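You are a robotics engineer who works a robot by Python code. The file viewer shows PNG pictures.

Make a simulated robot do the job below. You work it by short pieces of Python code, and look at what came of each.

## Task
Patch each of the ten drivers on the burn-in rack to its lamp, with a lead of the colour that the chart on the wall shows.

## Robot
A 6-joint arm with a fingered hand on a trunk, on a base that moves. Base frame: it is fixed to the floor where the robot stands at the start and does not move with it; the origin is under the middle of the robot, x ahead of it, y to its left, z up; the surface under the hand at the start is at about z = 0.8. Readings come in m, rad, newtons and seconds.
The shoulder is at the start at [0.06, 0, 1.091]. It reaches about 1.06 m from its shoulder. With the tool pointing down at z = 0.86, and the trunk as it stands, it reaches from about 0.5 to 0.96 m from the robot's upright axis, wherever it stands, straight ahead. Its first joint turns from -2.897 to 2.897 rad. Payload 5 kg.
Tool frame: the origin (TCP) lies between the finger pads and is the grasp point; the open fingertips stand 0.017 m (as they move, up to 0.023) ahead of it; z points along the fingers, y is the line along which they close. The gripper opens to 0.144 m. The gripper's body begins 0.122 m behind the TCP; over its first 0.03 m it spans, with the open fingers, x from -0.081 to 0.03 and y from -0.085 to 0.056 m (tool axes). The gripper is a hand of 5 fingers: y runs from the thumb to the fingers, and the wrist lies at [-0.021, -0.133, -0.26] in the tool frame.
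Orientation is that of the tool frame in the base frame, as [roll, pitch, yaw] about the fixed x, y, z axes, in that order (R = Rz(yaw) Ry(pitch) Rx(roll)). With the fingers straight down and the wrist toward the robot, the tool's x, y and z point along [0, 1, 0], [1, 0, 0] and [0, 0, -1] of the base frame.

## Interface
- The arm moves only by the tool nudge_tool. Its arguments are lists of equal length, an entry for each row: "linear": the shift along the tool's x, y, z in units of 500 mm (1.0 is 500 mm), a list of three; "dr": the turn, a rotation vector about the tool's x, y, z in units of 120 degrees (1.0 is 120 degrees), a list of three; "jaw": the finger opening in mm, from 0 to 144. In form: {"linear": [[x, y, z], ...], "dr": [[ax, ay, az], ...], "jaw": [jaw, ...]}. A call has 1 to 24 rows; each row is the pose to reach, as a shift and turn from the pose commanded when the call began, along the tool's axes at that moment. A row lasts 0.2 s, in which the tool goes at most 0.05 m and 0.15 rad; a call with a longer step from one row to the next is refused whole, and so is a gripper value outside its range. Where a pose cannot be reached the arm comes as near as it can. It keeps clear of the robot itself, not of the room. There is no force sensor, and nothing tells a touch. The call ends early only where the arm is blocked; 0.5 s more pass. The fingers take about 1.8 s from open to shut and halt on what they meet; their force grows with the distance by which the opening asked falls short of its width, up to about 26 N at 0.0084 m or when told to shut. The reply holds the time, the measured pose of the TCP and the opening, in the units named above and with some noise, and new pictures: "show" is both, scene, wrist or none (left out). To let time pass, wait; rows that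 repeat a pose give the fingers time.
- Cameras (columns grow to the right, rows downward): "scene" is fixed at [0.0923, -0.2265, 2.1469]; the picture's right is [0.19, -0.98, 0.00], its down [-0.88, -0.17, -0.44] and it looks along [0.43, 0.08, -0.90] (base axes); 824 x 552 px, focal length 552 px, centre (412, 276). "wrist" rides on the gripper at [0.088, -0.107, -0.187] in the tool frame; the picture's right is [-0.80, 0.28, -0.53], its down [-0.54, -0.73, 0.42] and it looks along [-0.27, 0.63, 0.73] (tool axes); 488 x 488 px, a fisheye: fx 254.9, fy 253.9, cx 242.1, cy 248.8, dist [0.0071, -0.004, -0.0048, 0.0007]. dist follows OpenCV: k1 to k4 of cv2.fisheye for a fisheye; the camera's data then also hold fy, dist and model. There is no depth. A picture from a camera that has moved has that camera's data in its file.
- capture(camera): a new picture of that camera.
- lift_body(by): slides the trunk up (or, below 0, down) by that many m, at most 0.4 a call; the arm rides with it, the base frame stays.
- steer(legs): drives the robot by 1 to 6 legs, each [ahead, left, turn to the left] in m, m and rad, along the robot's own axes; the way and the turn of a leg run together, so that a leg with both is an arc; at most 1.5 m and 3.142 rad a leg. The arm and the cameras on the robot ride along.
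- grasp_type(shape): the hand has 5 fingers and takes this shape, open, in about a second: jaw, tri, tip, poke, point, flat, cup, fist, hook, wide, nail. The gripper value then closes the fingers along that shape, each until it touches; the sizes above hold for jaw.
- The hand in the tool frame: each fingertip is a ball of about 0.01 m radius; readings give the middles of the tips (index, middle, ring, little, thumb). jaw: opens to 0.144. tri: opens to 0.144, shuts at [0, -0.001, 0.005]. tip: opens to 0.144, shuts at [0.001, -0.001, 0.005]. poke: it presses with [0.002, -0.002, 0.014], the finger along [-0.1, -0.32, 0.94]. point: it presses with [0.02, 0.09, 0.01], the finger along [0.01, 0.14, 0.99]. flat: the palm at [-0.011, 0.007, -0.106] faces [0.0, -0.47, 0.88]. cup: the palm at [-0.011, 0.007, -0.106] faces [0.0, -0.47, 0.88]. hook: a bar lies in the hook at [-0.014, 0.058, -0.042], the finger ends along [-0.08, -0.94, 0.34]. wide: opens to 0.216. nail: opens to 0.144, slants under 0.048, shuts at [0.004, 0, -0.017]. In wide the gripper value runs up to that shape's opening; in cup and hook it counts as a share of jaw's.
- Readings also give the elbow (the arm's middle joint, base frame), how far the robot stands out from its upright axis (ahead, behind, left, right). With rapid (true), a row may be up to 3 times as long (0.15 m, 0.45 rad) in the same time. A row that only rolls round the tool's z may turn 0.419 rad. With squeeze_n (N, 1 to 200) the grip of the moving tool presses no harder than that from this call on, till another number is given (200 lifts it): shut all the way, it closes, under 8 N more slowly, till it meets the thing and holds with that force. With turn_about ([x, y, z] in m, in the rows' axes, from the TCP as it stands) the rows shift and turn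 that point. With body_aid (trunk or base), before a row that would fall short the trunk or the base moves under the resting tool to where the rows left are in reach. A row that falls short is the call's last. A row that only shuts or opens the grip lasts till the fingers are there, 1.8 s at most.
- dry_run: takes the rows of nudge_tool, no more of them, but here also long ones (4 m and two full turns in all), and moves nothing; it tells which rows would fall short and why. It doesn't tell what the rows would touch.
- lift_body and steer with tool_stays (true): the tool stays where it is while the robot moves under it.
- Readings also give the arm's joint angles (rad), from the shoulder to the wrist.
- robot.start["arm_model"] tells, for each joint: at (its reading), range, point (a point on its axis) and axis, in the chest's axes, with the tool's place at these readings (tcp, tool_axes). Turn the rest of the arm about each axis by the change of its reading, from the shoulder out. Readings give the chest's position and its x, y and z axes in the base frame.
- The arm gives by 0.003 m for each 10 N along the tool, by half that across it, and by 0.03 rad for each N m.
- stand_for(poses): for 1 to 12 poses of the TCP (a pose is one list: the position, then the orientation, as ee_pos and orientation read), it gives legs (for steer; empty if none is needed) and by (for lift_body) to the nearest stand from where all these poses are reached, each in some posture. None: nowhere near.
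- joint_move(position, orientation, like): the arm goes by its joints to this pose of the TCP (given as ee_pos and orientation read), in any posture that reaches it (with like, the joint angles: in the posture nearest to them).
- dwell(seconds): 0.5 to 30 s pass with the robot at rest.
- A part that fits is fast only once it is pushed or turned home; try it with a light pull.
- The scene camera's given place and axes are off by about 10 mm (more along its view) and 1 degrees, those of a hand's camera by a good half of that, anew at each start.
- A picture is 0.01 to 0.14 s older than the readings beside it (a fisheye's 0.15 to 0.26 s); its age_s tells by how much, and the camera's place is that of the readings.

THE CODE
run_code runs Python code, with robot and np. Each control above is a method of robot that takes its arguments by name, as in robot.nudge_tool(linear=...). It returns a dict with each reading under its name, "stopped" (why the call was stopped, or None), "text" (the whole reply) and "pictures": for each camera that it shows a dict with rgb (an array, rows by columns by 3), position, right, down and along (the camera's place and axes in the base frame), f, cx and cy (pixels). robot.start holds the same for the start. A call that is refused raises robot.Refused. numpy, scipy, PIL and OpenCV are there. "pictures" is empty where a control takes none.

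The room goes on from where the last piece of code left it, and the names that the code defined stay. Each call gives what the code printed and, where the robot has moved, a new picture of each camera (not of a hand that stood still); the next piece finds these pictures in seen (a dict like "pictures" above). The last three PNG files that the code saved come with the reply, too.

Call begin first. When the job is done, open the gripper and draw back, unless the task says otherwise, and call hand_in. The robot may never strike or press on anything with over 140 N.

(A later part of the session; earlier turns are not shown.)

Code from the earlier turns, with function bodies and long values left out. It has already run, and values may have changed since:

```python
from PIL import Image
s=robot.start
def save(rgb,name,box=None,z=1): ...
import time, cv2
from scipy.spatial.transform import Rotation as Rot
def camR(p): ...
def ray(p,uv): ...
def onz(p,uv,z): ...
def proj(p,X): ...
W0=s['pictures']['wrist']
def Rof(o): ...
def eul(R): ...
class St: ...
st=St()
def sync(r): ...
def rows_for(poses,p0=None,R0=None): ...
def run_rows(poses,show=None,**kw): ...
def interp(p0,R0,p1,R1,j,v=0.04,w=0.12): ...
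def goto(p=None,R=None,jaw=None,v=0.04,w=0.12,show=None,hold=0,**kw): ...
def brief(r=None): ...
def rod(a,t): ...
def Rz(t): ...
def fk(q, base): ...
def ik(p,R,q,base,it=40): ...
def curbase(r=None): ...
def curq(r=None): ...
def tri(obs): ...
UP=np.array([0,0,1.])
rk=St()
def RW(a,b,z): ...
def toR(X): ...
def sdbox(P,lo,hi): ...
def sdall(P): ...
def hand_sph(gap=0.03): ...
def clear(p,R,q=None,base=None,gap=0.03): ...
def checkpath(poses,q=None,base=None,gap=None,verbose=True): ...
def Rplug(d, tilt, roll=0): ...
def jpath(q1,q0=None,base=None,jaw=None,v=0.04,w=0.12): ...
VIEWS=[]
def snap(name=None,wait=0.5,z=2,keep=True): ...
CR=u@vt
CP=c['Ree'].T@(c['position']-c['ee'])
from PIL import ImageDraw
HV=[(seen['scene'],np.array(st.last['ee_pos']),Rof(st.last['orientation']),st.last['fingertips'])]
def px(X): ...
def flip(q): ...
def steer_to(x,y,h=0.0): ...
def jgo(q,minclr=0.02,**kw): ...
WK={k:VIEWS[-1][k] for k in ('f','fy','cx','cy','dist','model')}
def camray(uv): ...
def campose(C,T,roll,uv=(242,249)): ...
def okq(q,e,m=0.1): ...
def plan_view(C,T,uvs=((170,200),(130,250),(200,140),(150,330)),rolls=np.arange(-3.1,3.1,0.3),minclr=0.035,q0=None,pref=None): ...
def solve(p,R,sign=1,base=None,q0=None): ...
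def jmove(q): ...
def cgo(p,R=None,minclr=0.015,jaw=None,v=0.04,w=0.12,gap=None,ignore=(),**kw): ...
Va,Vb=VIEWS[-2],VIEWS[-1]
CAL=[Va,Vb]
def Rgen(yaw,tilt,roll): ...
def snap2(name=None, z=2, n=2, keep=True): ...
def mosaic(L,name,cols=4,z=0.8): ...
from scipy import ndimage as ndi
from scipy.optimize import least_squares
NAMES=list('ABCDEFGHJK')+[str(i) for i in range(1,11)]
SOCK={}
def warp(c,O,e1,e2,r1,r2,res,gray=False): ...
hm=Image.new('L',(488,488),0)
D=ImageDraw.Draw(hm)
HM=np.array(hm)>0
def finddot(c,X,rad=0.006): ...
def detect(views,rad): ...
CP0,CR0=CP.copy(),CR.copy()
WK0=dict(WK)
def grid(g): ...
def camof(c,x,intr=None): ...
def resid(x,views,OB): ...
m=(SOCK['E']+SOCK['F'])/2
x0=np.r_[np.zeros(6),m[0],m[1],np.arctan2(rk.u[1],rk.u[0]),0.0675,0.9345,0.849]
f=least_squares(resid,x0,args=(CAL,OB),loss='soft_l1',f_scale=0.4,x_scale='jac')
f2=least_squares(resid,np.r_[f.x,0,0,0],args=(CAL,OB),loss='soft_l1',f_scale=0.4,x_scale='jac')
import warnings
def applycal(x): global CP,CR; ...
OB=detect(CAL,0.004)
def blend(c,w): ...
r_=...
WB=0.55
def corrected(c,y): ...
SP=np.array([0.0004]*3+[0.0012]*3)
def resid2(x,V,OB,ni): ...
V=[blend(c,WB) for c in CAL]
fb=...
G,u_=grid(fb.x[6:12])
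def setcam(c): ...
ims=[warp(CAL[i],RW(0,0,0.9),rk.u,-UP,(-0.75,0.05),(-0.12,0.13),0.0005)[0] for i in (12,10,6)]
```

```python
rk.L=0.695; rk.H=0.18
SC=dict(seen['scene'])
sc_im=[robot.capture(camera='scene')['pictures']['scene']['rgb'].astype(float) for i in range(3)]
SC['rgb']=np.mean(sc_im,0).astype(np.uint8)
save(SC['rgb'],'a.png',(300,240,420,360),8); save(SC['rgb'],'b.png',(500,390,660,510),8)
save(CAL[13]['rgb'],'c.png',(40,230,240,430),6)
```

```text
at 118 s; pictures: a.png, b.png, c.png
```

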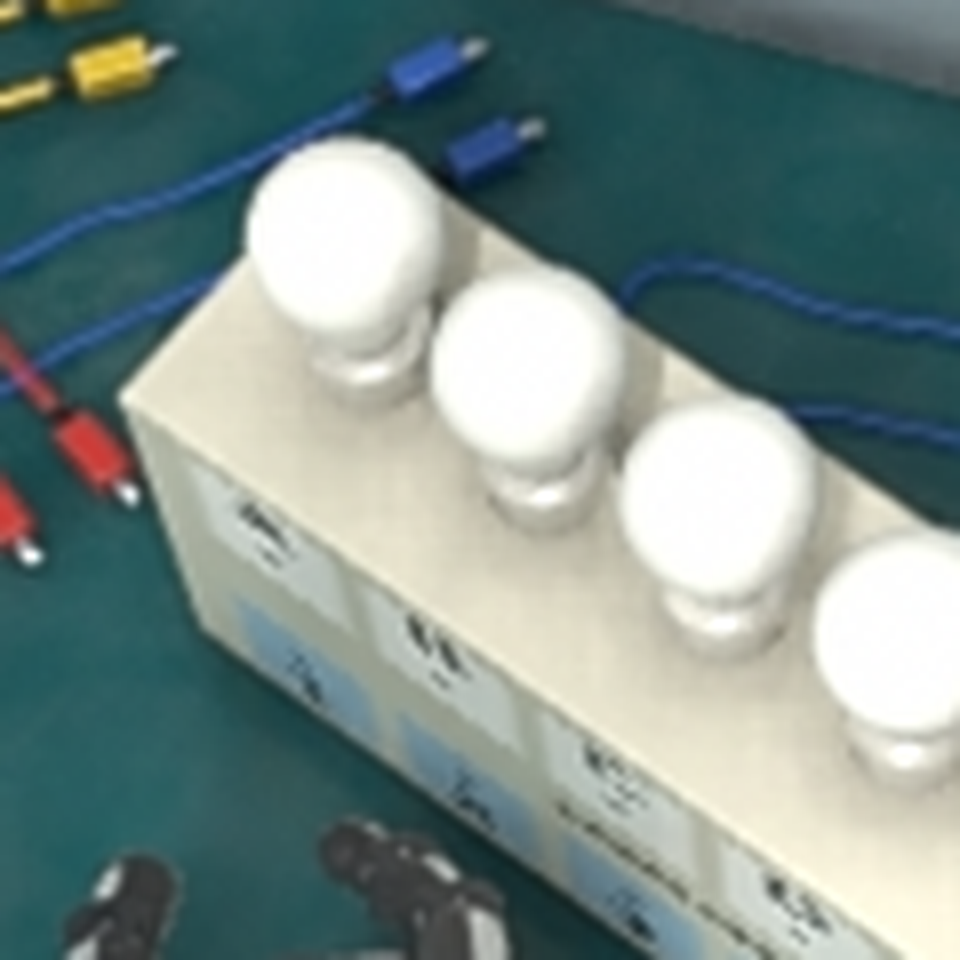

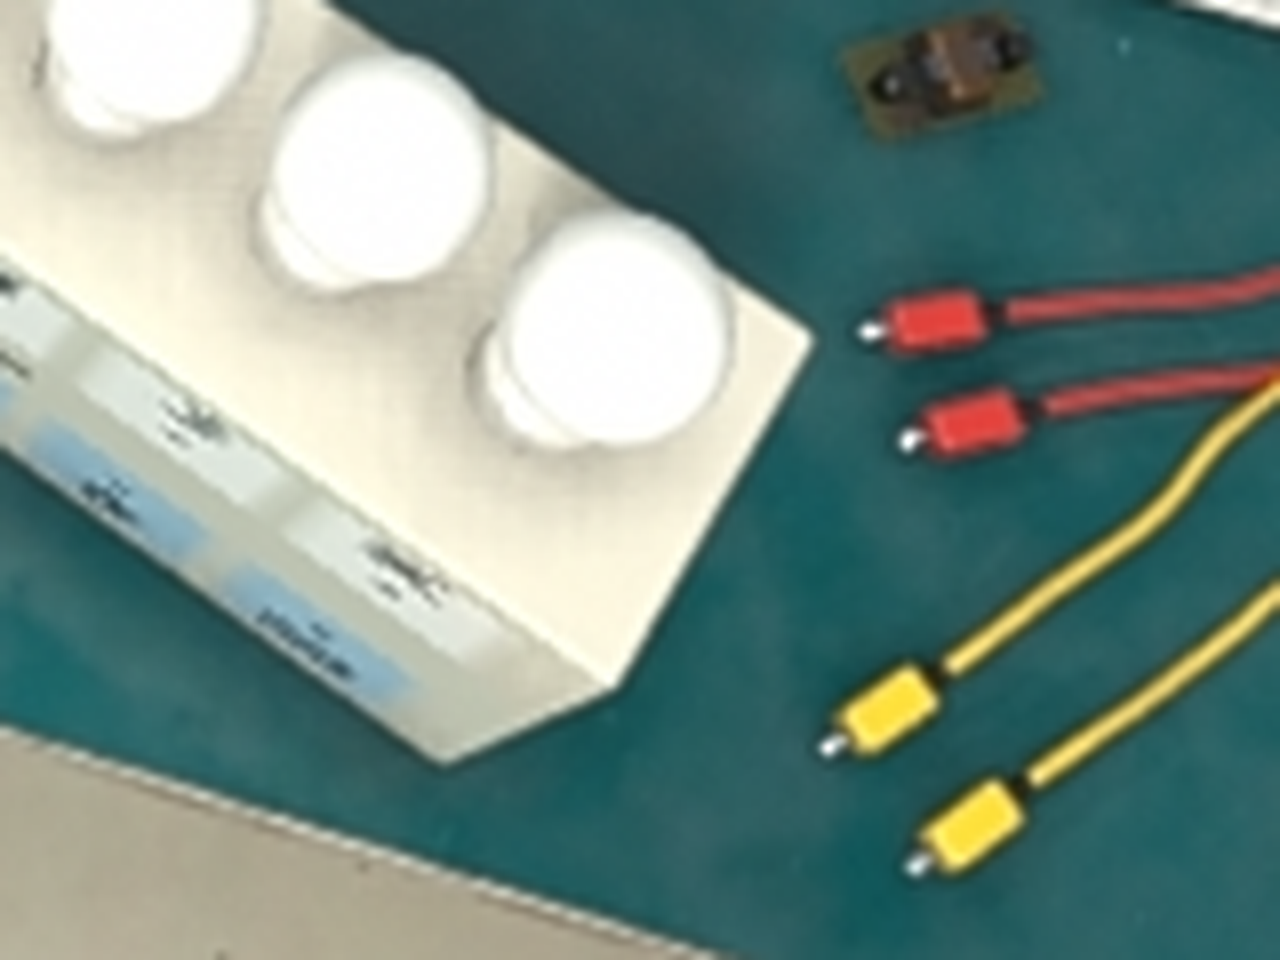

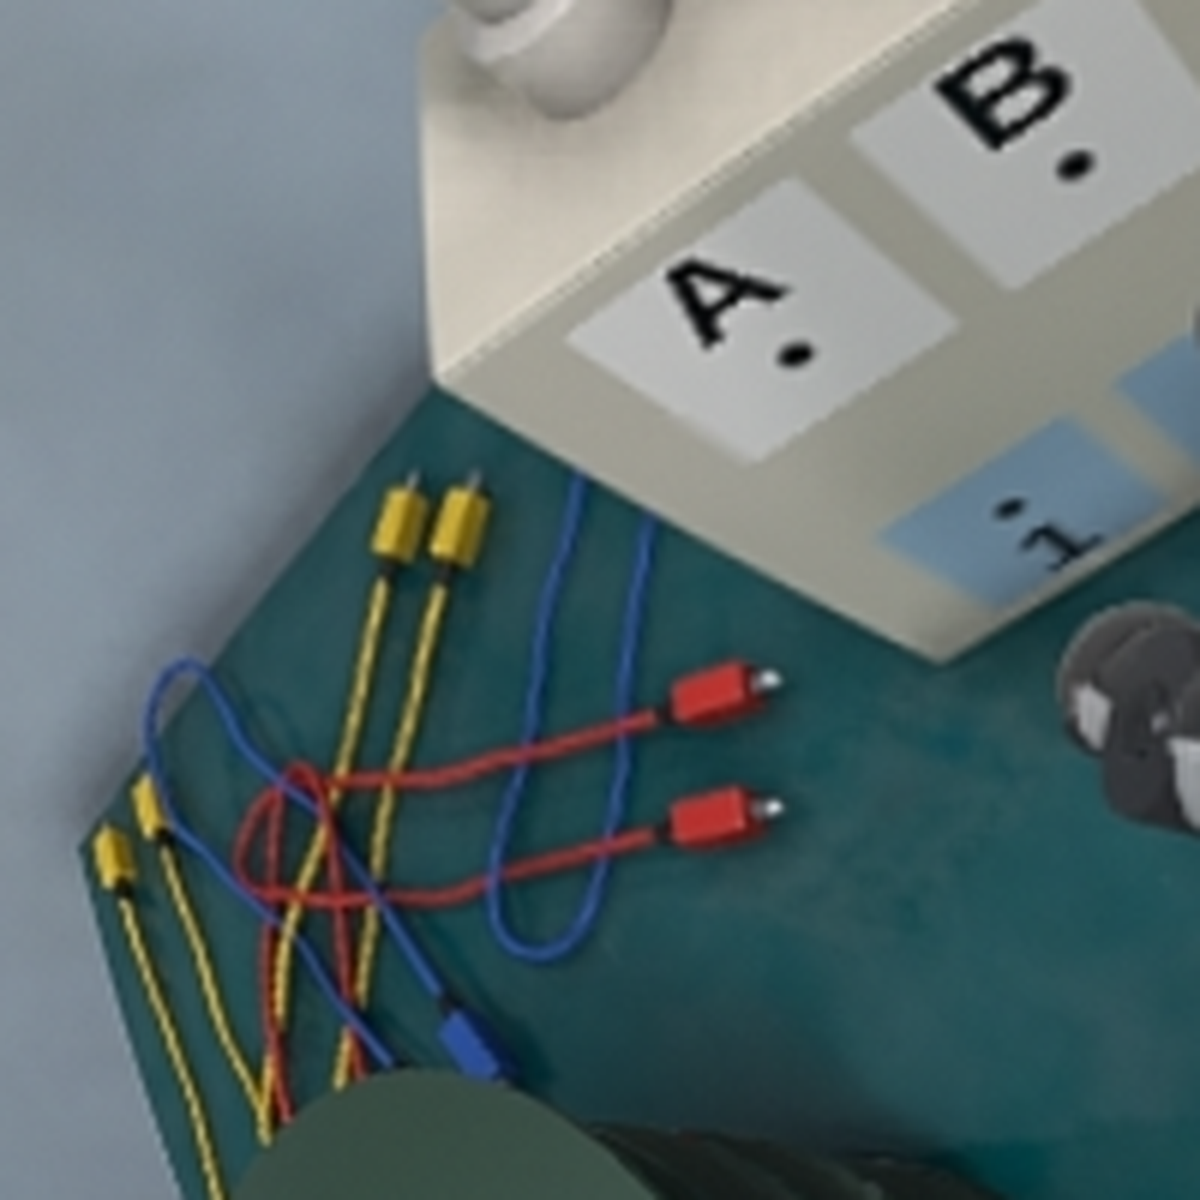

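```python
SC0={k:SC[k] for k in ('position','right','down','along','f','cx','cy')}
W0['ee']=np.array(s['ee_pos']); W0['Ree']=Rof(s['orientation']); W0['cmd']=(W0['ee'],W0['Ree']); setcam(W0)
pts=[(RW(-0.695,0,0.98),(314.4,289.4)),(RW(-0.695,0,0.803),(324.5,318.3)),(RW(0.001,0,0.98),(576.6,475.5)),(RW(0.001,0,0.803),(554.9,485.3))]
c,p,R,t=HV[0]; pts+=[(p+R@np.array([0,0.030,0.006]),(330+316/3-.5,190+136/3-.5)),(p+R@np.array([0,-0.0307,0.0045]),(330+148/3-.5,190+265/3-.5))]
c13=CAL[13]; pts.append((onz(c13,(40+80/6-.5,230+848/6-.5),0.803),(238,202.5)))
def scam(x):
    d=dict(SC0); Rc=Rot.from_rotvec(x[3:6]).as_matrix()@camR(SC0); d['position']=SC0['position']+x[:3]; d['right'],d['down'],d['along']=Rc.T; return d
wt=[1,1,1,1,0.4,0.4,0.3]
fs=least_squares(lambda x:np.r_[np.concatenate([(proj(scam(x),X)-uv)*w/0.5 for (X,uv),w in zip(pts,wt)]),x[:3]/0.015,x[3:]/0.02],np.zeros(6)); print(fs.x,np.round([proj(scam(fs.x),X)-uv for X,uv in pts],1),pts[-1][0])
SCC=scam(fs.x); ZT=0.803
def scene(n=1):
    d=dict(SCC); d['rgb']=np.mean([robot.capture(camera='scene')['pictures']['scene']['rgb'].astype(float) for i in range(n)],0).astype(np.uint8); return d
def planview(c,name,xr=(0.15,0.92),yr=(-1.0,0.55),res=0.001,z=0.808,step=0.1):
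    # picture: up = +x, left = +y
    im,A,B,uv=warp(c,np.array([0,0,z]),np.array([0,-1.,0]),np.array([-1.,0,0]),(-yr[1],-yr[0]),(-xr[1],-xr[0]),res)
    im=Image.fromarray(im); D=ImageDraw.Draw(im)
    for x in np.arange(np.ceil(xr[0]/step)*step,xr[1],step):
        for y in np.arange(np.ceil(yr[0]/step)*step,yr[1],step):
            u,v=(yr[1]-y)/res,(xr[1]-x)/res; D.line([u-3,v,u+3,v],fill='white'); D.line([u,v-3,u,v+3],fill='white')
        D.text((2,(xr[1]-x)/res-5),'%.2f'%x,fill='magenta')
    for y in np.arange(np.ceil(yr[0]/step)*step,yr[1],step): D.text(((yr[1]-y)/res-12,2),'%.2f'%y,fill='magenta')
    if name: im.save(name)
    return im
SCs=dict(SCC,rgb=SC['rgb']); planview(SCs,'a.png')
print('rack back',toR(onz(SCC,(500+814/8-.5,390+340/8-.5),0.98)))
print('table front',onz(SCC,(149,369),ZT),onz(SCC,(500,390+728/8-.5),ZT),onz(SCC,(700,547),ZT),'back',onz(SCC,(238,202.5),ZT),onz(SCC,(660,313),ZT))
for k,(u1,u2) in dict(A=((96,197),(342,268.5)),D=((255,90),(413.5,319))).items(): print(k,toR(tri([(c13,u1),(SCC,u2)])[0]))
print('nut',tri([(c13,(121,477)),(SCC,(245,338.5))]))
```

```text
[ 0.0001 -0.0038  0.0076  0.0001 -0.0121 -0.0123] [[-0.   0.2]
 [ 0.3 -0.1]
 [-0.7  0.1]
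 [ 0.4 -0.2]
 [ 2.2 -1.5]
 [-2.3  1.5]
 [-0.2  0.7]] [0.9001 0.4342 0.803 ]
rack back [0.0016 0.1074 0.98  ]
table front [0.3796 0.494  0.803 ] [ 0.2758 -0.4062  0.803 ] [ 0.2181 -0.8543  0.803 ] back [0.9025 0.4343 0.803 ] [ 0.7702 -0.7772  0.803 ]
A [-0.6467  0.057   1.0537]
D [-0.4467  0.0548  1.0524]
nut (array([0.4528, 0.22  , 0.9651]), [array([-0. ,  0.3]), array([ 0.1, -0. ])])
at 118 s; pictures: a.png
```

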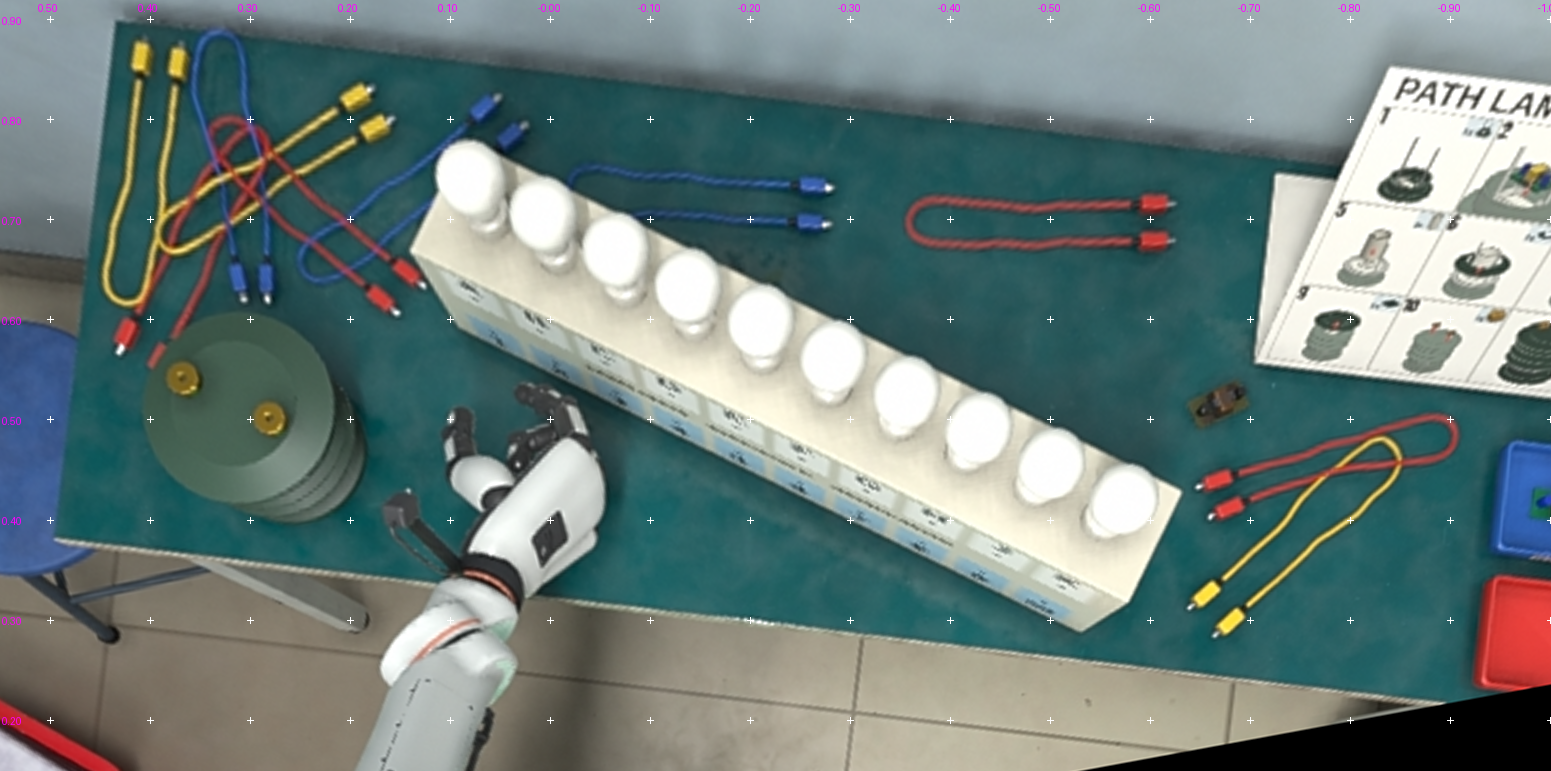

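```python
PL=np.array([0.472,0.255]); PLr=0.088; PLh=0.975; rk.D=0.11
WALLP=np.array([0.9025,0.4343]); WALLU=np.array([-0.1086,-0.9941]); WALLN=np.array([-0.9941,0.1086])
def sdall(P):
    Q=toR(P); d={}
    T=np.stack([(P[:,:2]-WALLP)@WALLN,(P[:,:2]-WALLP)@WALLU,P[:,2]],1)
    d['table']=sdbox(T,[0,0,0.5],[0.527,2,ZT])
    d['rack']=sdbox(Q,[-rk.L,0,0.7],[0,rk.D,0.98])
    B=np.stack([Q[:,0]-np.clip(Q[:,0],-0.645,-0.05),Q[:,1]-0.056,Q[:,2]-np.clip(Q[:,2],0.9,1.054)],1); d['lamps']=np.linalg.norm(B,axis=1)-0.03
    a=np.stack([np.linalg.norm(P[:,:2]-PL,axis=1)-PLr,P[:,2]-PLh],1)
    d['plamp']=np.linalg.norm(np.maximum(a,0),axis=1)+np.minimum(a.max(1),0)
    d['wall']=np.minimum(T[:,0],1.56-T[:,1])
    d['sheet']=sdbox(T,[0,1.2,0.7],[0.225,1.6,1.08])
    return d
def hand_sph(gap=0.03):
    g=gap/2+0.01
    L=[(0.0,g+0.012,-0.018,0.012),(0.002,g*0.6+0.030,-0.05,0.014),(0.008,0.045,-0.08,0.015),
       (0.0,-g-0.008,-0.022,0.013),(0.003,-g*0.6-0.03,-0.05,0.016),(0.01,-0.058,-0.08,0.022),(0.008,-0.06,-0.11,0.025)]
    for x,z in ((-0.016,-0.043),(-0.040,-0.049),(-0.061,-0.062)):
        L+=[(x,0.03,z,0.013),(x,0.045,z-0.03,0.014),(x+0.004,0,z-0.012,0.012)]
    for x in (-0.055,-0.025,0.005):
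        for y,z in ((0.03,-0.112),(-0.01,-0.135),(-0.045,-0.16)): L.append((x,y,z,0.028))
    L+=[(-0.021,-0.07,-0.18,0.04),(-0.021,-0.091,-0.204,0.045),(-0.021,-0.133,-0.26,0.06),(0.088,-0.107,-0.187,0.025),(0.05,-0.11,-0.21,0.02)]
    return np.array(L)
cgo(st.p+[-0.03,0,0.25])
r=steer_to(-0.25,-0.45); brief()
P=np.array([0.325,-0.657,0.81])
for C in ([0.30,-0.69,0.92],[0.26,-0.62,0.90],[0.36,-0.72,0.91],[0.24,-0.70,0.87]):
    o=plan_view(np.array(C),P,uvs=((110,200),(80,250),(150,120),(100,330),(170,200)),minclr=0.015); print(C,len(o))
    for x in o[:3]: print('   ',round(x[0],2),round(x[1],2),x[2],np.round(x[3],2))
```

```text
t 122.2 pos [ 0.4019 -0.4272  1.1986] ori [-2.842, -0.934, 0.186] gap 0.0376 q [-0.079, -0.278, 0.0, 2.155, 2.546, -0.459, -0.85] chest [-0.2502, -0.4476, 1.0901]
[0.3, -0.69, 0.92] 2
    5.05 2.3 (150, 120) [ 0.63  0.66  0.    2.   -2.17 -1.18 -2.01]
    5.43 2.6 (80, 250) [ 0.49  0.57  0.    2.05 -2.74 -0.91 -1.34]
[0.26, -0.62, 0.9] 11
    1.85 -1.6 (150, 120) [ 0.37  0.58  0.    1.99  1.41 -0.62 -1.92]
    1.99 -1.9 (150, 120) [ 0.31  0.59  0.    1.98  1.26 -0.67 -2.01]
    2.19 -1.3 (110, 200) [ 0.46  0.56  0.    2.08  0.6  -0.52 -1.  ]
[0.36, -0.72, 0.91] 0
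[0.24, -0.7, 0.87] 9
    3.36 -1.9 (150, 120) [ 0.58  0.63  0.    2.06 -0.56 -1.09 -0.78]
    3.44 -1.6 (150, 120) [ 0.61  0.66  0.    1.98 -0.63 -0.92 -0.52]
    3.81 -1.6 (110, 200) [ 0.65  0.71  0.    1.91 -0.91 -1.23 -0.2 ]
at 122 s; pictures: scene, wrist
```

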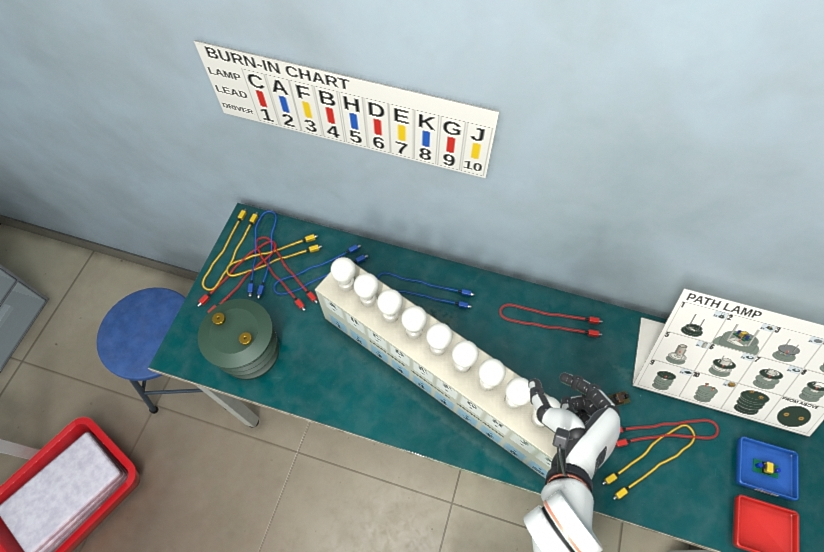

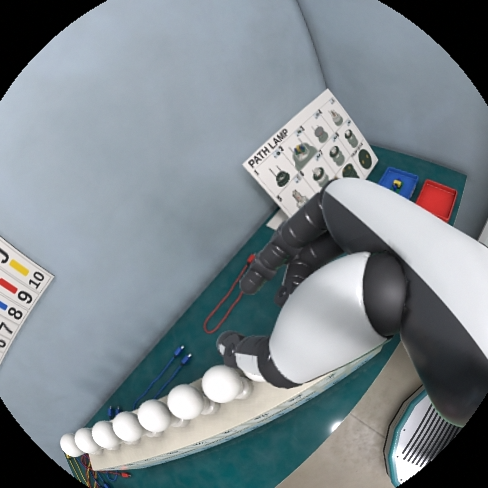

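```python
def jclear(q0,q1,base,gap,n=None):
    n=n or int(max(4,np.abs(q1-q0).max()/0.06)); m=9
    for t in np.linspace(0,1,n+1)[1:]:
        q=q0+(q1-q0)*t; p,R=fk(q,base)[:2]; m=min(m,min(clear(p,R,q,base,gap).values()))
    return m
def travel(qg,minclr=0.025,run=True,**kw):
    base=curbase(); q0=curq(); gap=st.jaw/1000; qg=np.array(qg,float)
    def ups(q):
        p,R=fk(q,base)[:2]; out=[(0,q)]
        for h in (0.1,0.2,0.32):
            for dx in (0,-0.08):
                qq,e=ik(p+[dx,0,h],R,q,base)
                if e<1e-3 and qq[5]*q[5]>0 and abs(qq[5])>0.2: out.append((h+abs(dx),qq))
        return out
    def own(q): p,R=fk(q,base)[:2]; return min(clear(p,R,q,base,gap).values())
    m0=min(minclr,own(q0)-0.002); m1=min(minclr,own(qg)-0.002)
    U0=[(h,q) for h,q in ups(q0) if h==0 or jclear(q0,q,base,gap)>=m0]; U1=[(h,q) for h,q in ups(qg) if h==0 or jclear(q,qg,base,gap)>=m1]
    for h,qa,qb,h0,h1 in sorted([(a[0]+b[0],a[1],b[1],a[0],b[0]) for a in U0 for b in U1],key=lambda t:t[0]):
        if jclear(qa,qb,base,gap)>=min(minclr,m0 if h0==0 else 9,m1 if h1==0 else 9):
            ps=[]
            for a,b in ((q0,qa),(qa,qb),(qb,qg)):
                if np.abs(a-b).max()>1e-6: ps+=jpath(b,a,**kw)
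            return run_rows(ps) if run else ps
    raise RuntimeError('no way found')
PV=[]
for C,k in (([0.26,-0.62,0.90],0),([0.24,-0.70,0.87],0),([0.28,-0.66,0.91],0)):
    o=plan_view(np.array(C),P,uvs=((110,200),(150,120),(170,200)),minclr=0.02)
    if not o: print('none',C); continue
    travel(o[k][3]); c=snap2(n=3); PV.append(c); brief()
ims=[]
for c in PV:
    x,y=proj(c,[0.313,-0.667,0.81]); ims.append(np.array(Image.fromarray(c['rgb']).crop((int(x-75),int(y-75),int(x+75),int(y+75)))))
mosaic(ims,'a.png',cols=3,z=4)
```

```text
t 130.3 pos [ 0.3202 -0.8187  0.8339] ori [-2.75, 0.853, 1.756] gap 0.0376 q [0.363, 0.576, 0.0, 1.991, 1.421, -0.625, -1.925] chest [-0.2499, -0.4481, 1.091]
t 135.1 pos [ 0.4578 -0.7196  0.8867] ori [-2.915, 1.232, 2.799] gap 0.0376 q [0.581, 0.63, 0.0, 2.059, -0.552, -1.093, -0.784] chest [-0.25, -0.4482, 1.091]
none [0.28, -0.66, 0.91]
at 135 s; pictures: scene, wrist, a.png
```

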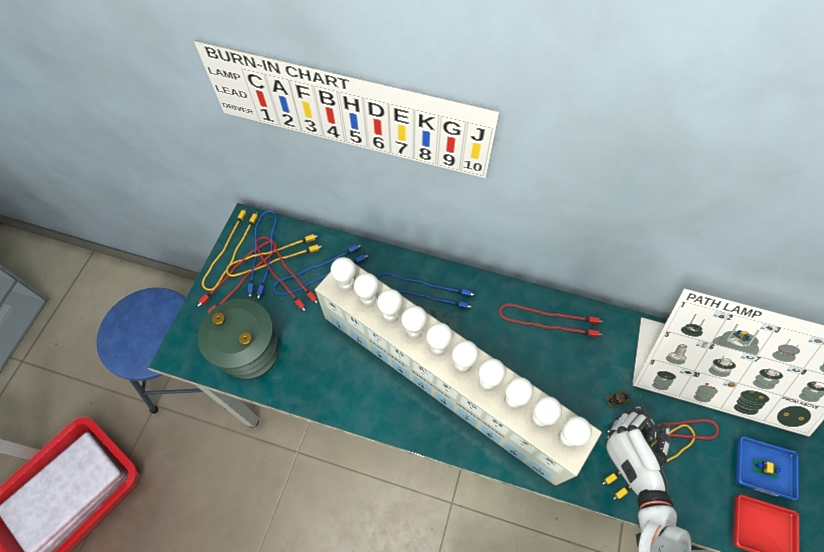

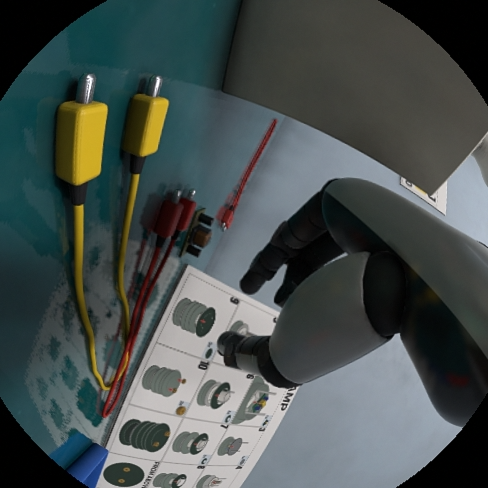

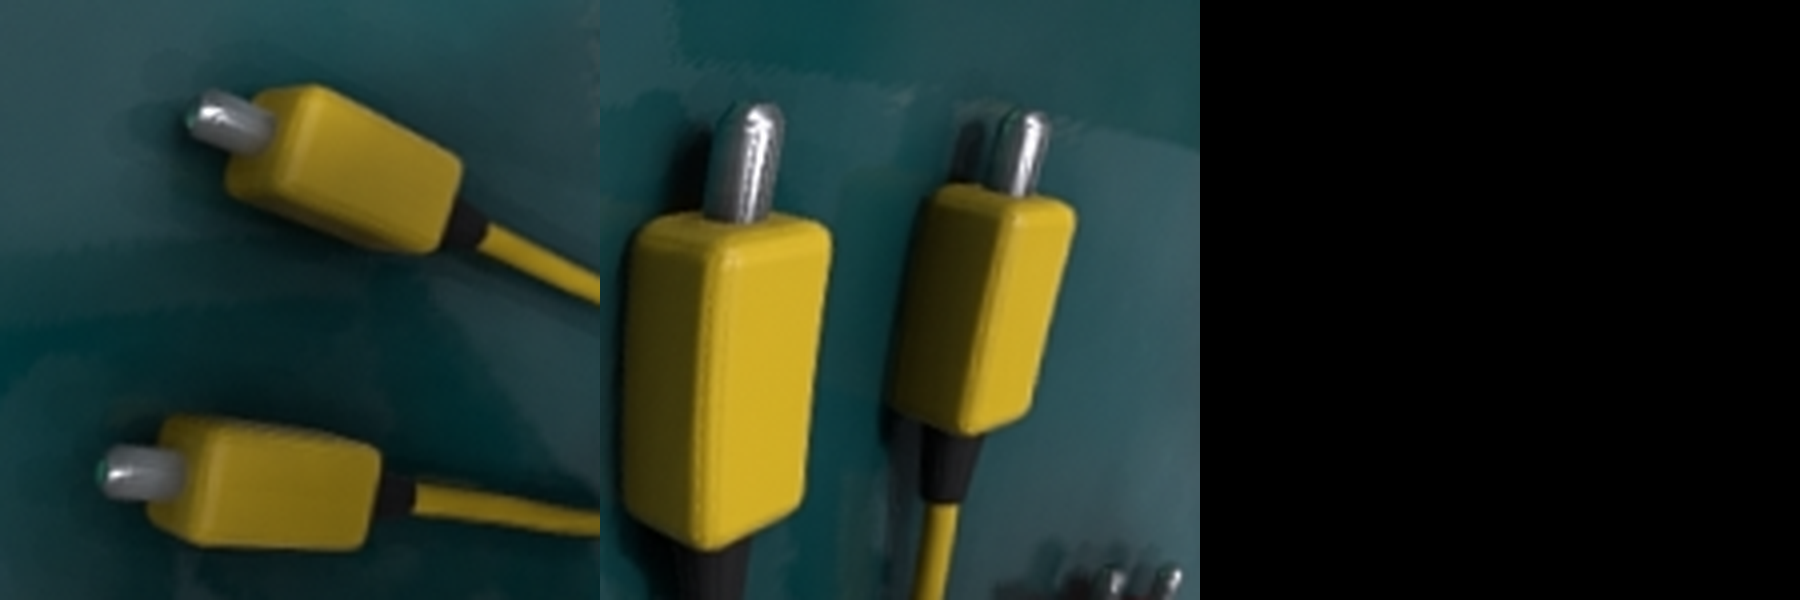

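```python
PG=St(); PG.L=0.026; PG.W=0.016; PG.H=0.016; PG.r=0.002; PG.rp=0.0028; PG.lp=0.010
def raymin(o,d,h,t0,span=0.03,it=22):
    lo=t0-span; hi=t0+span; g=0.618034
    def F(t):
        q=np.abs(o+d*t[:,None])-h; return np.linalg.norm(np.maximum(q,0),axis=1)+np.minimum(q.max(1),0)
    a=hi-g*(hi-lo); b=lo+g*(hi-lo); fa=F(a); fb=F(b)
    for i in range(it):
        m=fa<fb; hi=np.where(m,b,hi); lo=np.where(m,lo,a)
        na=np.where(m,hi-g*(hi-lo),b); nb=np.where(m,a,lo+g*(hi-lo)); fn=F(np.where(m,na,nb))
        fa,fb=np.where(m,fn,fb),np.where(m,fa,fn); a,b=na,nb
    return np.minimum(fa,fb),(a+b)/2
def segdist(o,d,A,B):
    # distance of rays from a segment
    e=B-A; w=A-o; wp=w-d*(d@w)[:,None]; ep=e-d*(d@e)[:,None]
    s_=np.clip(-(wp*ep).sum(1)/np.maximum((ep*ep).sum(1),1e-12),0,1)
    return np.linalg.norm(wp+ep*s_[:,None],axis=1),d@w+(d@e)*s_
def bodysd(c,D,p,R,g=None):
    g=g or PG; o=R.T@(c['position']-p); d=D@R; t0=-(d@o)
    f_,t=raymin(o,d,np.array([g.L,g.W,g.H])/2-g.r,t0); return (f_-g.r)/t*c['f']      # px
def pinsd(c,D,p,R,g=None):
    g=g or PG; f_,t=segdist(c['position'],D,p+R[:,0]*g.L/2,p+R[:,0]*(g.L/2+g.lp-g.rp)); return (f_-g.rp)/t*c['f']
def chroma(rgb,col):
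    x=rgb.astype(float); r,g,b=x[...,0],x[...,1],x[...,2]
    if col=='y': return np.minimum(r,g*1.2)-b
    if col=='r': return r-np.maximum(g,b)
    if col=='b': return b-np.maximum(g,r)
def alpha(rgb,col):
    ch=chroma(rgb,col); lo=ndi.minimum_filter(ndi.gaussian_filter(ch,0.5),5); hi=ndi.maximum_filter(ndi.gaussian_filter(ch,0.5),5)
    thr={'y':35,'r':30,'b':35}[col]
    a=np.clip((ch-lo)/np.maximum(hi-lo,1),0,1); a[hi<thr]=0; a[lo>thr*0.7]=1; return a
def Ryaw(y,pitch=0,roll=0): return Rot.from_euler('xyz',[roll,pitch,y]).as_matrix()
def overlay(c,poses,half=None,z=6,ctr=None):
    ctr=poses[0][0] if ctr is None else ctr
    x,y=proj(c,ctr); half=half or int(0.036/np.linalg.norm(ctr-c['position'])*c['f']); x0,y0=int(x-half),int(y-half)
    im=np.array(Image.fromarray(c['rgb']).crop((x0,y0,x0+2*half,y0+2*half)).resize((2*half*z,2*half*z),Image.BICUBIC))
    k=2; U,Vv=np.meshgrid(x0+(np.arange(2*half*k)+.5)/k-.5,y0+(np.arange(2*half*k)+.5)/k-.5); D=ray(c,np.stack([U.ravel(),Vv.ravel()],1))
    for p,R in poses:
        for fn,col in ((bodysd,(255,0,255)),(pinsd,(0,255,0))):
            sd=cv2.resize(fn(c,D,p,R).reshape(U.shape).astype(np.float32),im.shape[:2],interpolation=cv2.INTER_LINEAR)
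            im[(np.abs(sd)<0.55/z)]=col
    return im
def window(c,p,rad=0.026):
    x,y=proj(c,p); h=int(rad/np.linalg.norm(p-c['position'])*c['f'])+2
    U,Vv=np.meshgrid(np.arange(max(0,int(x)-h),min(c['rgb'].shape[1],int(x)+h+1)),np.arange(max(0,int(y)-h),min(c['rgb'].shape[0],int(y)+h+1)))
    return U.ravel(),Vv.ravel()
# first guesses by triangulation of the pin tips and the body middles
def cropxy(c,px_,i):
    x,y=proj(c,[0.313,-0.667,0.81]); return (int(x-75)+(px_[0]-600*i)/4-.5,int(y-75)+px_[1]/4-.5)
g0=[]
for (a,b),(a2,b2) in ((((345,170),(725,380)),((213,113),(755,135))),(((265,482),(980,310)),((122,473),(1023,135)))):
    for bb,bb2 in ((b,b2),):
        pass
cands={}
for i,(a,a2) in enumerate((((345,170),(213,113)),((265,482),(122,473)))):
    for j,(b,b2) in enumerate((((725,380),(755,135)),((980,310),(1023,135)))):
        X,e=tri([(PV[0],cropxy(PV[0],a,0)),(PV[1],cropxy(PV[1],b,1))]); T,e2=tri([(PV[0],cropxy(PV[0],a2,0)),(PV[1],cropxy(PV[1],b2,1))]); print(i,j,X,T,e,e2); cands[i,j]=(X,T)
```

```text
0 0 [ 0.3506 -0.6724  0.7645] [ 0.3254 -0.6498  0.7715] [array([-8.6,  1. ]), array([5.9, 7.1])] [array([-15.1,   4.3]), array([ 9.5, 11.9])]
0 1 [ 0.3275 -0.6583  0.8069] [ 0.3146 -0.6436  0.8071] [array([1.1, 0. ]), array([-0.6, -1. ])] [array([ 0.8, -0. ]), array([-0.3, -0.7])]
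1 0 [ 0.3005 -0.6829  0.8073] [ 0.2869 -0.6685  0.8079] [array([ 1.4, -0.1]), array([-1. , -1.6])] [array([ 0.9, -0.2]), array([-0.5, -1. ])]
1 1 [ 0.2943 -0.6716  0.8276] [ 0.2851 -0.6613  0.8273] [array([9.1, 0.2]), array([ -5. , -10.5])] [array([13.4, -1.1]), array([ -4.9, -15.1])]
at 135 s; pictures: none, as the robot has not moved
```

```python
init=[cands[0,1],cands[1,0]]
def sig(x,w=0.45): return 1/(1+np.exp(np.clip(x/w,-30,30)))
data=[]
for i,(X,T) in enumerate(init):
    for j,c in enumerate(PV):
        U,Vv=window(c,X,0.022); al=alpha(c['rgb'],'y'); gx=ndi.maximum_filter(al,9)-ndi.minimum_filter(al,9)
        D=ray(c,np.stack([U,Vv],1)); R=Ryaw(np.arctan2(*(T-X)[1::-1])); sd=bodysd(c,D,X,R); ps=pinsd(c,D,X,R)
        cs,t=segdist(c['position'],D,X-R[:,0]*0.013,X-R[:,0]*0.05)
        m=(np.abs(sd)<7)&(ps>4)&(cs>0.0042); data.append((i,j,D[m],al[Vv[m],U[m]]))
def mk(x):
    g=St(); g.__dict__.update(PG.__dict__); g.L,g.W,g.H,g.r=x[:4]
    ps=[(np.array([x[5+3*i],x[6+3*i],x[4]+g.H/2]),Ryaw(x[7+3*i])) for i in range(2)]
    cs=[setcam(corrected(c,x[11+6*j:17+6*j])) for j,c in enumerate(PV)]
    return g,ps,cs
def rs(x):
    g,ps,cs=mk(x)
    return np.r_[np.concatenate([sig(bodysd(cs[j],D,*ps[i],g))-a for i,j,D,a in data])/0.3,x[11:]/np.r_[SP,SP]]
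x0=np.r_[0.026,0.016,0.016,0.002,0.80,np.concatenate([[X[0],X[1],np.arctan2(*(T-X)[1::-1])] for X,T in init]),np.zeros(12)]
fp=least_squares(rs,x0,x_scale=0.001,diff_step=None,loss='soft_l1',max_nfev=40); print(np.round(fp.x,5))
g,ps,cs=mk(fp.x); PG.L,PG.W,PG.H,PG.r=fp.x[:4]
mosaic([np.array(Image.fromarray(overlay(cs[j],[ps[i]],z=4)).resize((700,700))) for i in range(2) for j in range(2)],'a.png',cols=2,z=1)
```

```text
[ 0.024   0.0116  0.01   -0.0012  0.8033  0.3271 -0.6588  2.295   0.3    -0.6836  2.3131  0.0002 -0.0007  0.0006 -0.0004 -0.0007  0.0001  0.0008 -0.0005
 -0.0004  0.0003  0.0001 -0.    ]
at 135 s; pictures: a.png
```

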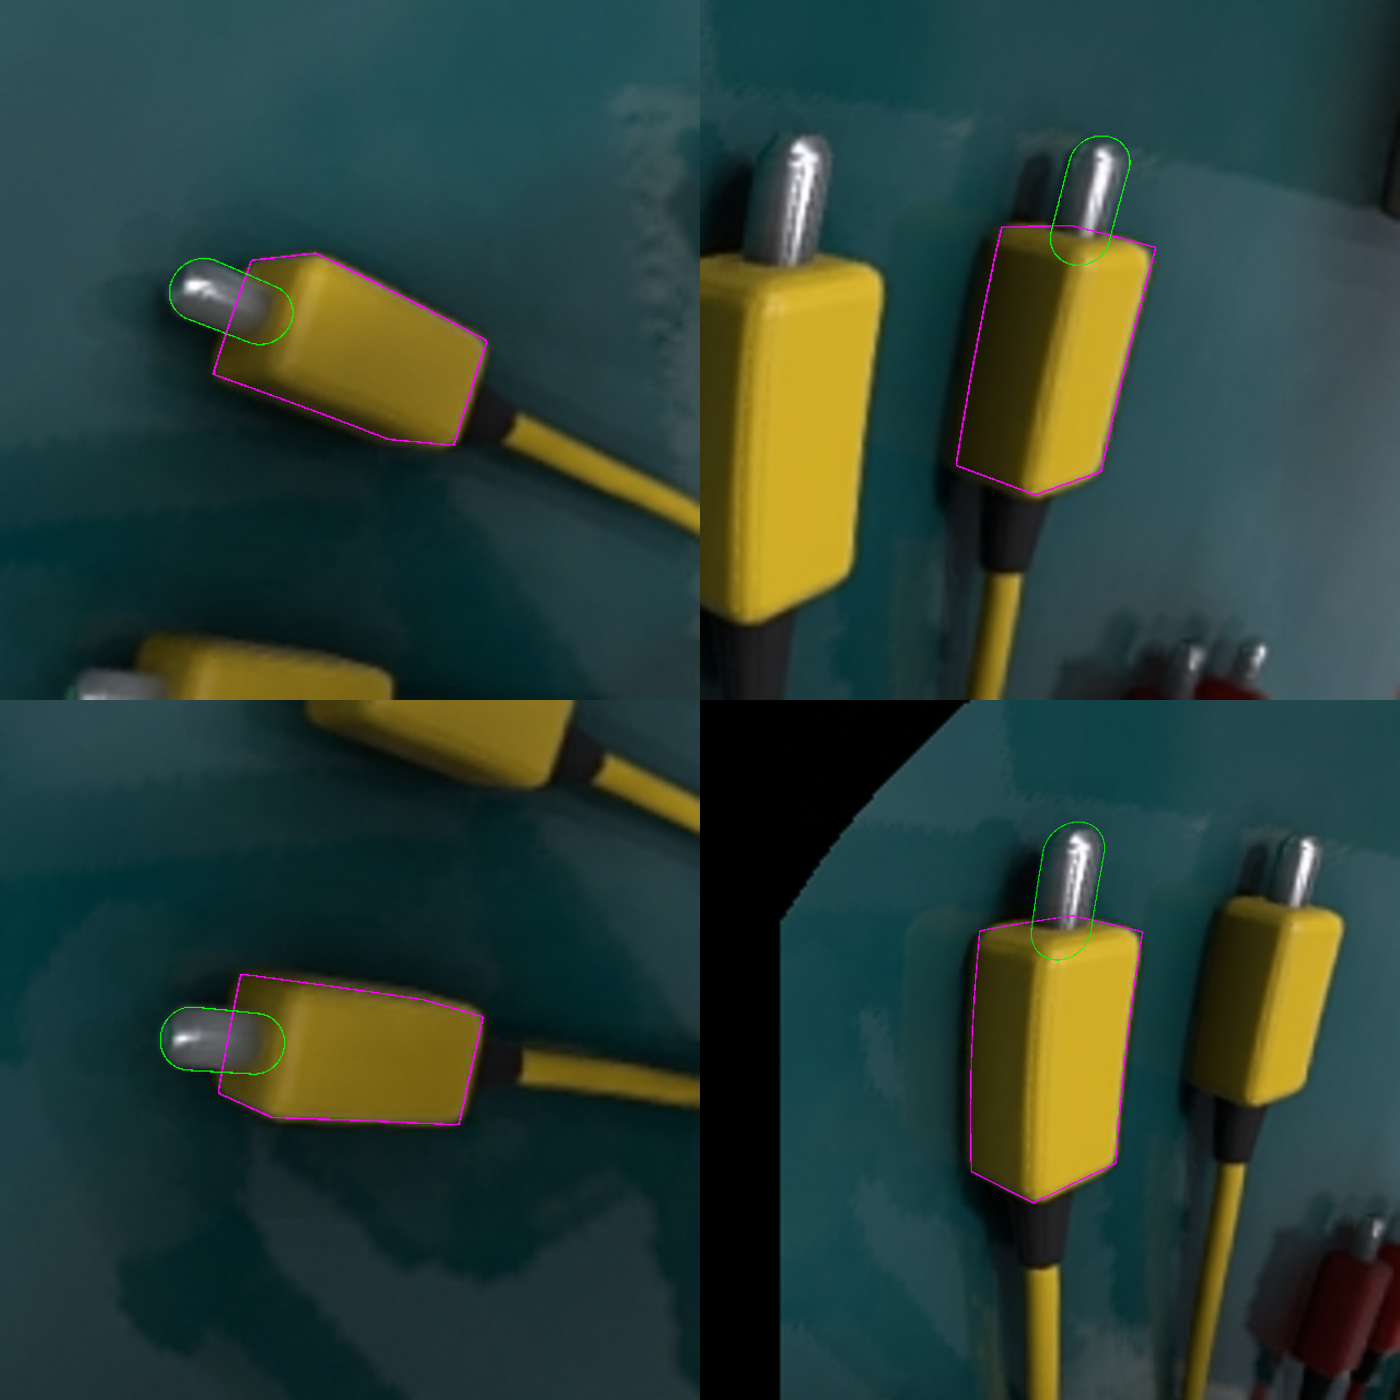

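```python
PG.L,PG.W,PG.H,PG.r=0.025,0.013,0.013,0.0018; PG.rp=0.0027; PG.lp=0.0095
def lchroma(rgb,col):
    x=rgb.astype(float); r,g,b=x[...,0],x[...,1],x[...,2]
    return {'y':0.3*r+0.7*g-b,'r':r-0.5*(g+b),'b':b-0.8*g-0.2*r}[col]
class Win:
    def __init__(s_,c,p,col,rad=0.024):
        x,y=proj(c,p); h=int(rad/np.linalg.norm(p-c['position'])*c['f'])+3
        s_.x0,s_.x1,s_.y0,s_.y1=max(0,int(x)-h),min(c['rgb'].shape[1],int(x)+h+1),max(0,int(y)-h),min(c['rgb'].shape[0],int(y)+h+1)
        U,Vv=np.meshgrid(np.arange(s_.x0,s_.x1),np.arange(s_.y0,s_.y1)); s_.sh=U.shape; s_.U,s_.V=U,Vv
        s_.Dc=ray(c,np.stack([U.ravel(),Vv.ravel()],1))@camR(c); s_.ch=lchroma(c['rgb'][s_.y0:s_.y1,s_.x0:s_.x1],col); s_.c=c; s_.col=col
    def render(s_,p,R,g=None,c=None,blur=0.75):
        g=g or PG; c=c or s_.c; D=s_.Dc@camR(c).T; o=R.T@(c['position']-p); d=D@R; t0=-(d@o); h=np.array([g.L,g.W,g.H])/2
        near=np.linalg.norm(o+d*t0[:,None],axis=1)<0.021
        f_=np.full(len(d),0.01); t=t0.copy(); f_[near],t[near]=raymin(o,d[near],h-g.r,t0[near],0.018,17); sd=(f_-g.r)/t*c['f']
        te=np.minimum((-h-o)/d,(h-o)/d).max(1); te=np.where(sd<0,np.minimum(te,t),t); X=o+d*te[:,None]
        q=np.maximum(np.abs(X)-(h-g.r),0)**2; w=q/np.maximum(q.sum(1),1e-14)[:,None]
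        A=np.clip(0.5-sd,0,1)
        fp_,tp=segdist(c['position'],D,p+R[:,0]*(g.L/2+0.001),p+R[:,0]*(g.L/2+g.lp-g.rp)); sp=(fp_-g.rp)/tp*c['f']
        fr,tr=segdist(c['position'],D,p-R[:,0]*(g.L/2+0.002),p-R[:,0]*(g.L/2+0.007)); sr=(fr-0.003)/tr*c['f']
        Ap=np.clip(0.5-sp,0,1); Ar=np.clip(0.5-sr,0,1)
        if o[0]>h[0]: A=A*(1-Ap)
        if o[0]<-h[0]: A=A*(1-Ar)
        G=lambda a:cv2.GaussianBlur(a.reshape(s_.sh),(0,0),blur)
        return [G(A*w[:,k]) for k in range(3)],G(np.clip(A+Ap+Ar,0,1)),sd.reshape(s_.sh),np.minimum(sp,sr).reshape(s_.sh),D
    def prep(s_,p,R,band=3.5,occ=None,g=None,c=None):
        c=c or s_.c; B,At,sd,sp,D=s_.render(p,R,g,c)
        cs,t=segdist(c['position'],D,p-R[:,0]*0.020,p-R[:,0]*0.06); cord=((cs-0.0025)/t*c['f']).reshape(s_.sh)<2
        if occ is None: occ=np.zeros(s_.sh,bool)
        thr=0.3*np.percentile(s_.ch[sd<0],80)
        out=(sd>1.5)&(sp>1)&~cord&~occ&(s_.ch<thr)
        num=cv2.GaussianBlur(np.where(out,s_.ch,0),(0,0),2.0); den=cv2.GaussianBlur(out.astype(float),(0,0),2.0)
        s_.bg=(num+1e-4*np.median(s_.ch[out]))/(den+1e-4); s_.m=(sd<band)&~(cord&(sd>0))&~occ; s_.amp=np.percentile(s_.ch[(sd<0)&~occ],80)
    def res(s_,p,R,g=None,c=None):
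        B,At,sd,sp,D=s_.render(p,R,g,c); y=(s_.ch-(1-At)*s_.bg)[s_.m]; M=np.stack([b[s_.m] for b in B],1)
        k=np.linalg.solve(M.T@M+0.3*np.eye(3),M.T@y+0.3*s_.amp*0.7); k=np.clip(k,0.15*s_.amp,1.3*s_.amp); s_.k=k
        return (M@k-y)/s_.amp/0.08
def lsq(fn,x0,sc,nfev=15,loss='soft_l1'):
    sc=np.array(sc,float); x0=np.array(x0,float)
    def jac(z):
        f0=fn(x0+z*sc); return np.stack([(fn(x0+(z+0.1*e)*sc)-f0)/0.1 for e in np.eye(len(z))],1)
    r=least_squares(lambda z:fn(x0+z*sc),np.zeros(len(x0)),jac=jac,loss=loss,max_nfev=nfev,xtol=1e-3,ftol=1e-4); r.x=x0+r.x*sc; return r
x=fp.x.copy(); x[:5]=[0.025,0.013,0.013,0.0018,0.802]; t0=time.time()
for it in range(2):
    g,ps,cs=mk(x); Ws=[(i,j,Win(PV[j],ps[i][0],'y')) for i in range(2) for j in range(2)]
    for i,j,w in Ws: w.prep(*ps[i],band=4,g=g,c=cs[j])
    def rs(x):
        g,ps,cs=mk(x); return np.r_[np.concatenate([w.res(*ps[i],g,cs[j])*0.5 for i,j,w in Ws]),x[11:]/np.r_[SP,SP]]
    r_=lsq(rs,x,[0.0005]*5+[0.0005,0.0005,0.02]*2+[0.0005]*12,8); x=r_.x; print(np.round(x*1000,2),r_.cost,time.time()-t0)
g,ps,cs=mk(x); PG.L,PG.W,PG.H,PG.r=x[:4]
mosaic([np.array(Image.fromarray(overlay(cs[j],[ps[i]],z=4)).resize((500,500))) for i in range(2) for j in range(2)],'a.png',cols=2,z=1)
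```

```text
[  26.1    13.43   11.68    2.64  802.8   326.88 -658.91 2285.9   300.09 -683.28 2315.1     0.05   -0.46    0.88   -1.23   -1.08   -1.36    0.59    0.01
    0.38   -0.21    0.16   -1.31] 1009.2178835083776 23.780412197113037
[  26.1    13.43   11.64    2.65  802.87  326.9  -658.91 2287.05  300.12 -683.27 2314.58    0.12   -0.48    0.92   -1.27   -1.09   -1.84    0.63    0.03
    0.44   -0.29    0.16   -1.3 ] 945.7803732191728 39.342567443847656
at 135 s; pictures: a.png
```

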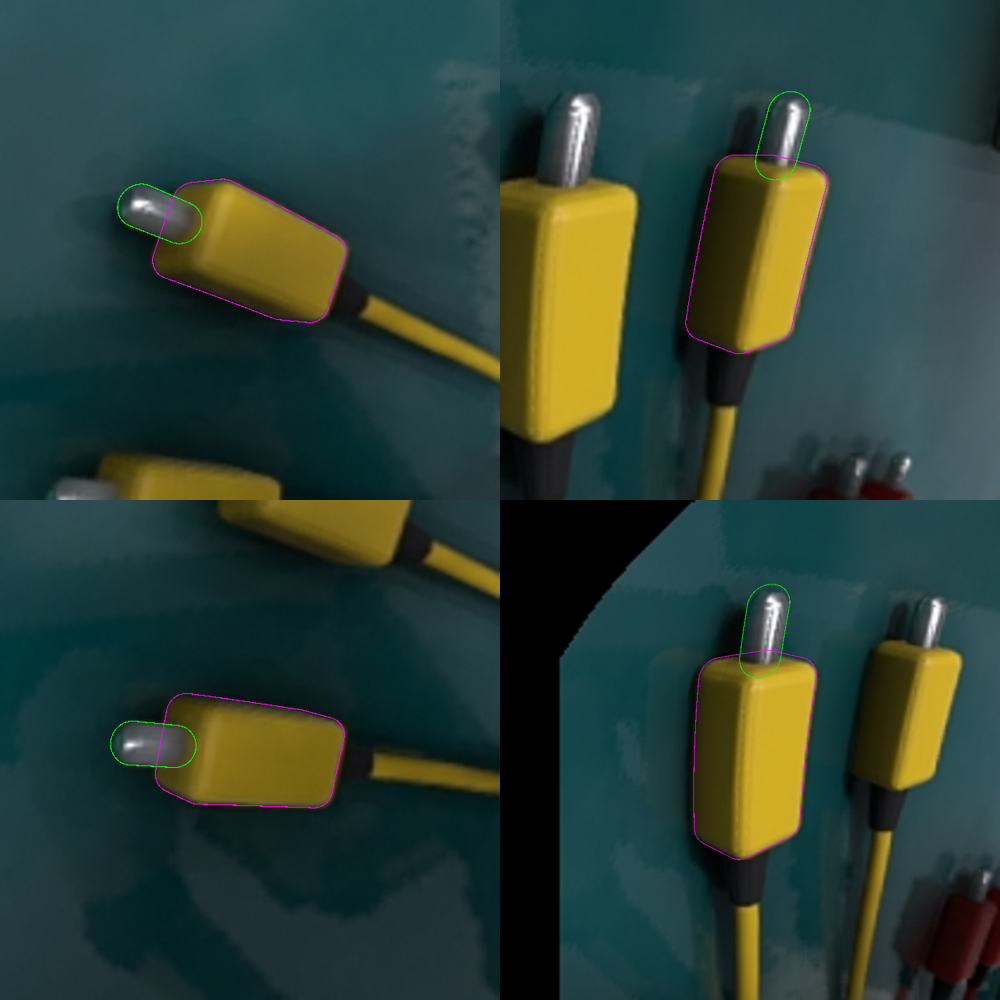

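```python
PG.L,PG.W,PG.H,PG.r=0.026,0.0133,0.012,0.0024; PG.rp=0.00265; PG.lp=0.009; ZT=0.8025; ZP=0.8086
def dirv(y): return np.array([np.cos(y),np.sin(y),0])
YN=np.arctan2(rk.n[1],rk.n[0])
SEEDS2=[np.array([0,0.4,0,1.7,q5,q6,q7]) for q5,q6 in ((-1.0,1.2),(0.8,1.2),(-2.5,1.2),(2.0,-1.2),(0.2,-1.2),(-2.2,-1.2)) for q7 in (-1.8,1.8)]
def allsol(p,R,base=None,m=0.08):
    base=curbase() if base is None else base; out=[]
    d=Rz(base[2]).T@(p+R@np.array([-0.021,-0.133,-0.26])-[base[0],base[1],0]); q1=-np.arctan2(d[1],d[0]-0.06)
    q,e=ik(p,R,np.r_[q1,SEEDS2[0][1:]],base,0)
    for sd in SEEDS2:
        sd=sd.copy(); sd[0]=q1; q,e=ik(p,R,sd,base,25)
        if okq(q,e,m) and not any(np.abs(q-x).max()<0.05 for x in out): out.append(q)
    return out
for base in ([-0.25,-0.45,0,1.091],[-0.3,-0.35,0,1.091],[-0.2,-0.3,0,1.091],[-0.2,-0.3,0,1.17]):
    base=np.array(base); print(base)
    for nm,p,R in (('grasp b',np.array([0.300,-0.683,0.816]),Rplug(dirv(2.3146),40)),('grasp a',np.array([0.327,-0.659,0.816]),Rplug(dirv(2.287),40)),('red',np.array([0.412,-0.68,0.816]),Rplug(dirv(1.85),40)),('10',SOCK['10']-rk.n*0.03,Rplug(rk.n,40)),('J',SOCK['J']-rk.n*0.03,Rplug(rk.n,40))):
        print('  ',nm,[list(map(float,np.round(q,2))) for q in allsol(p,R,base)],min(clear(p,R).items(),key=lambda t:t[1] if t[0]!='table' else 1))
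c,p,R,t=HV[0]; print('depth of tips',(p+R@np.array(t[0])-SCC['position'])@SCC['along'],(p+R@np.array(t[4])-SCC['position'])@SCC['along'])
```

```text
[-0.25  -0.45   0.     1.091]
Traceback (most recent call last):
  File "code30", line 17, in <module>
    print('  ',nm,[list(map(float,np.round(q,2))) for q in allsol(p,R,base)],min(clear(p,R).items(),key=lambda t:t[1] if t[0]!='table' else 1))
                                                           ~~~~~~^^^^^^^^^^
  File "code30", line 9, in allsol
    q,e=ik(p,R,np.r_[q1,SEEDS2[0][1:]],base,0)
        ~~^^^^^^^^^^^^^^^^^^^^^^^^^^^^^^^^^^^^
  File "code4", line 29, in ik
    return q,np.linalg.norm(e)
                            ^
UnboundLocalError: cannot access local variable 'e' where it is not associated with a value
at 135 s; pictures: none, as the robot has not moved
```

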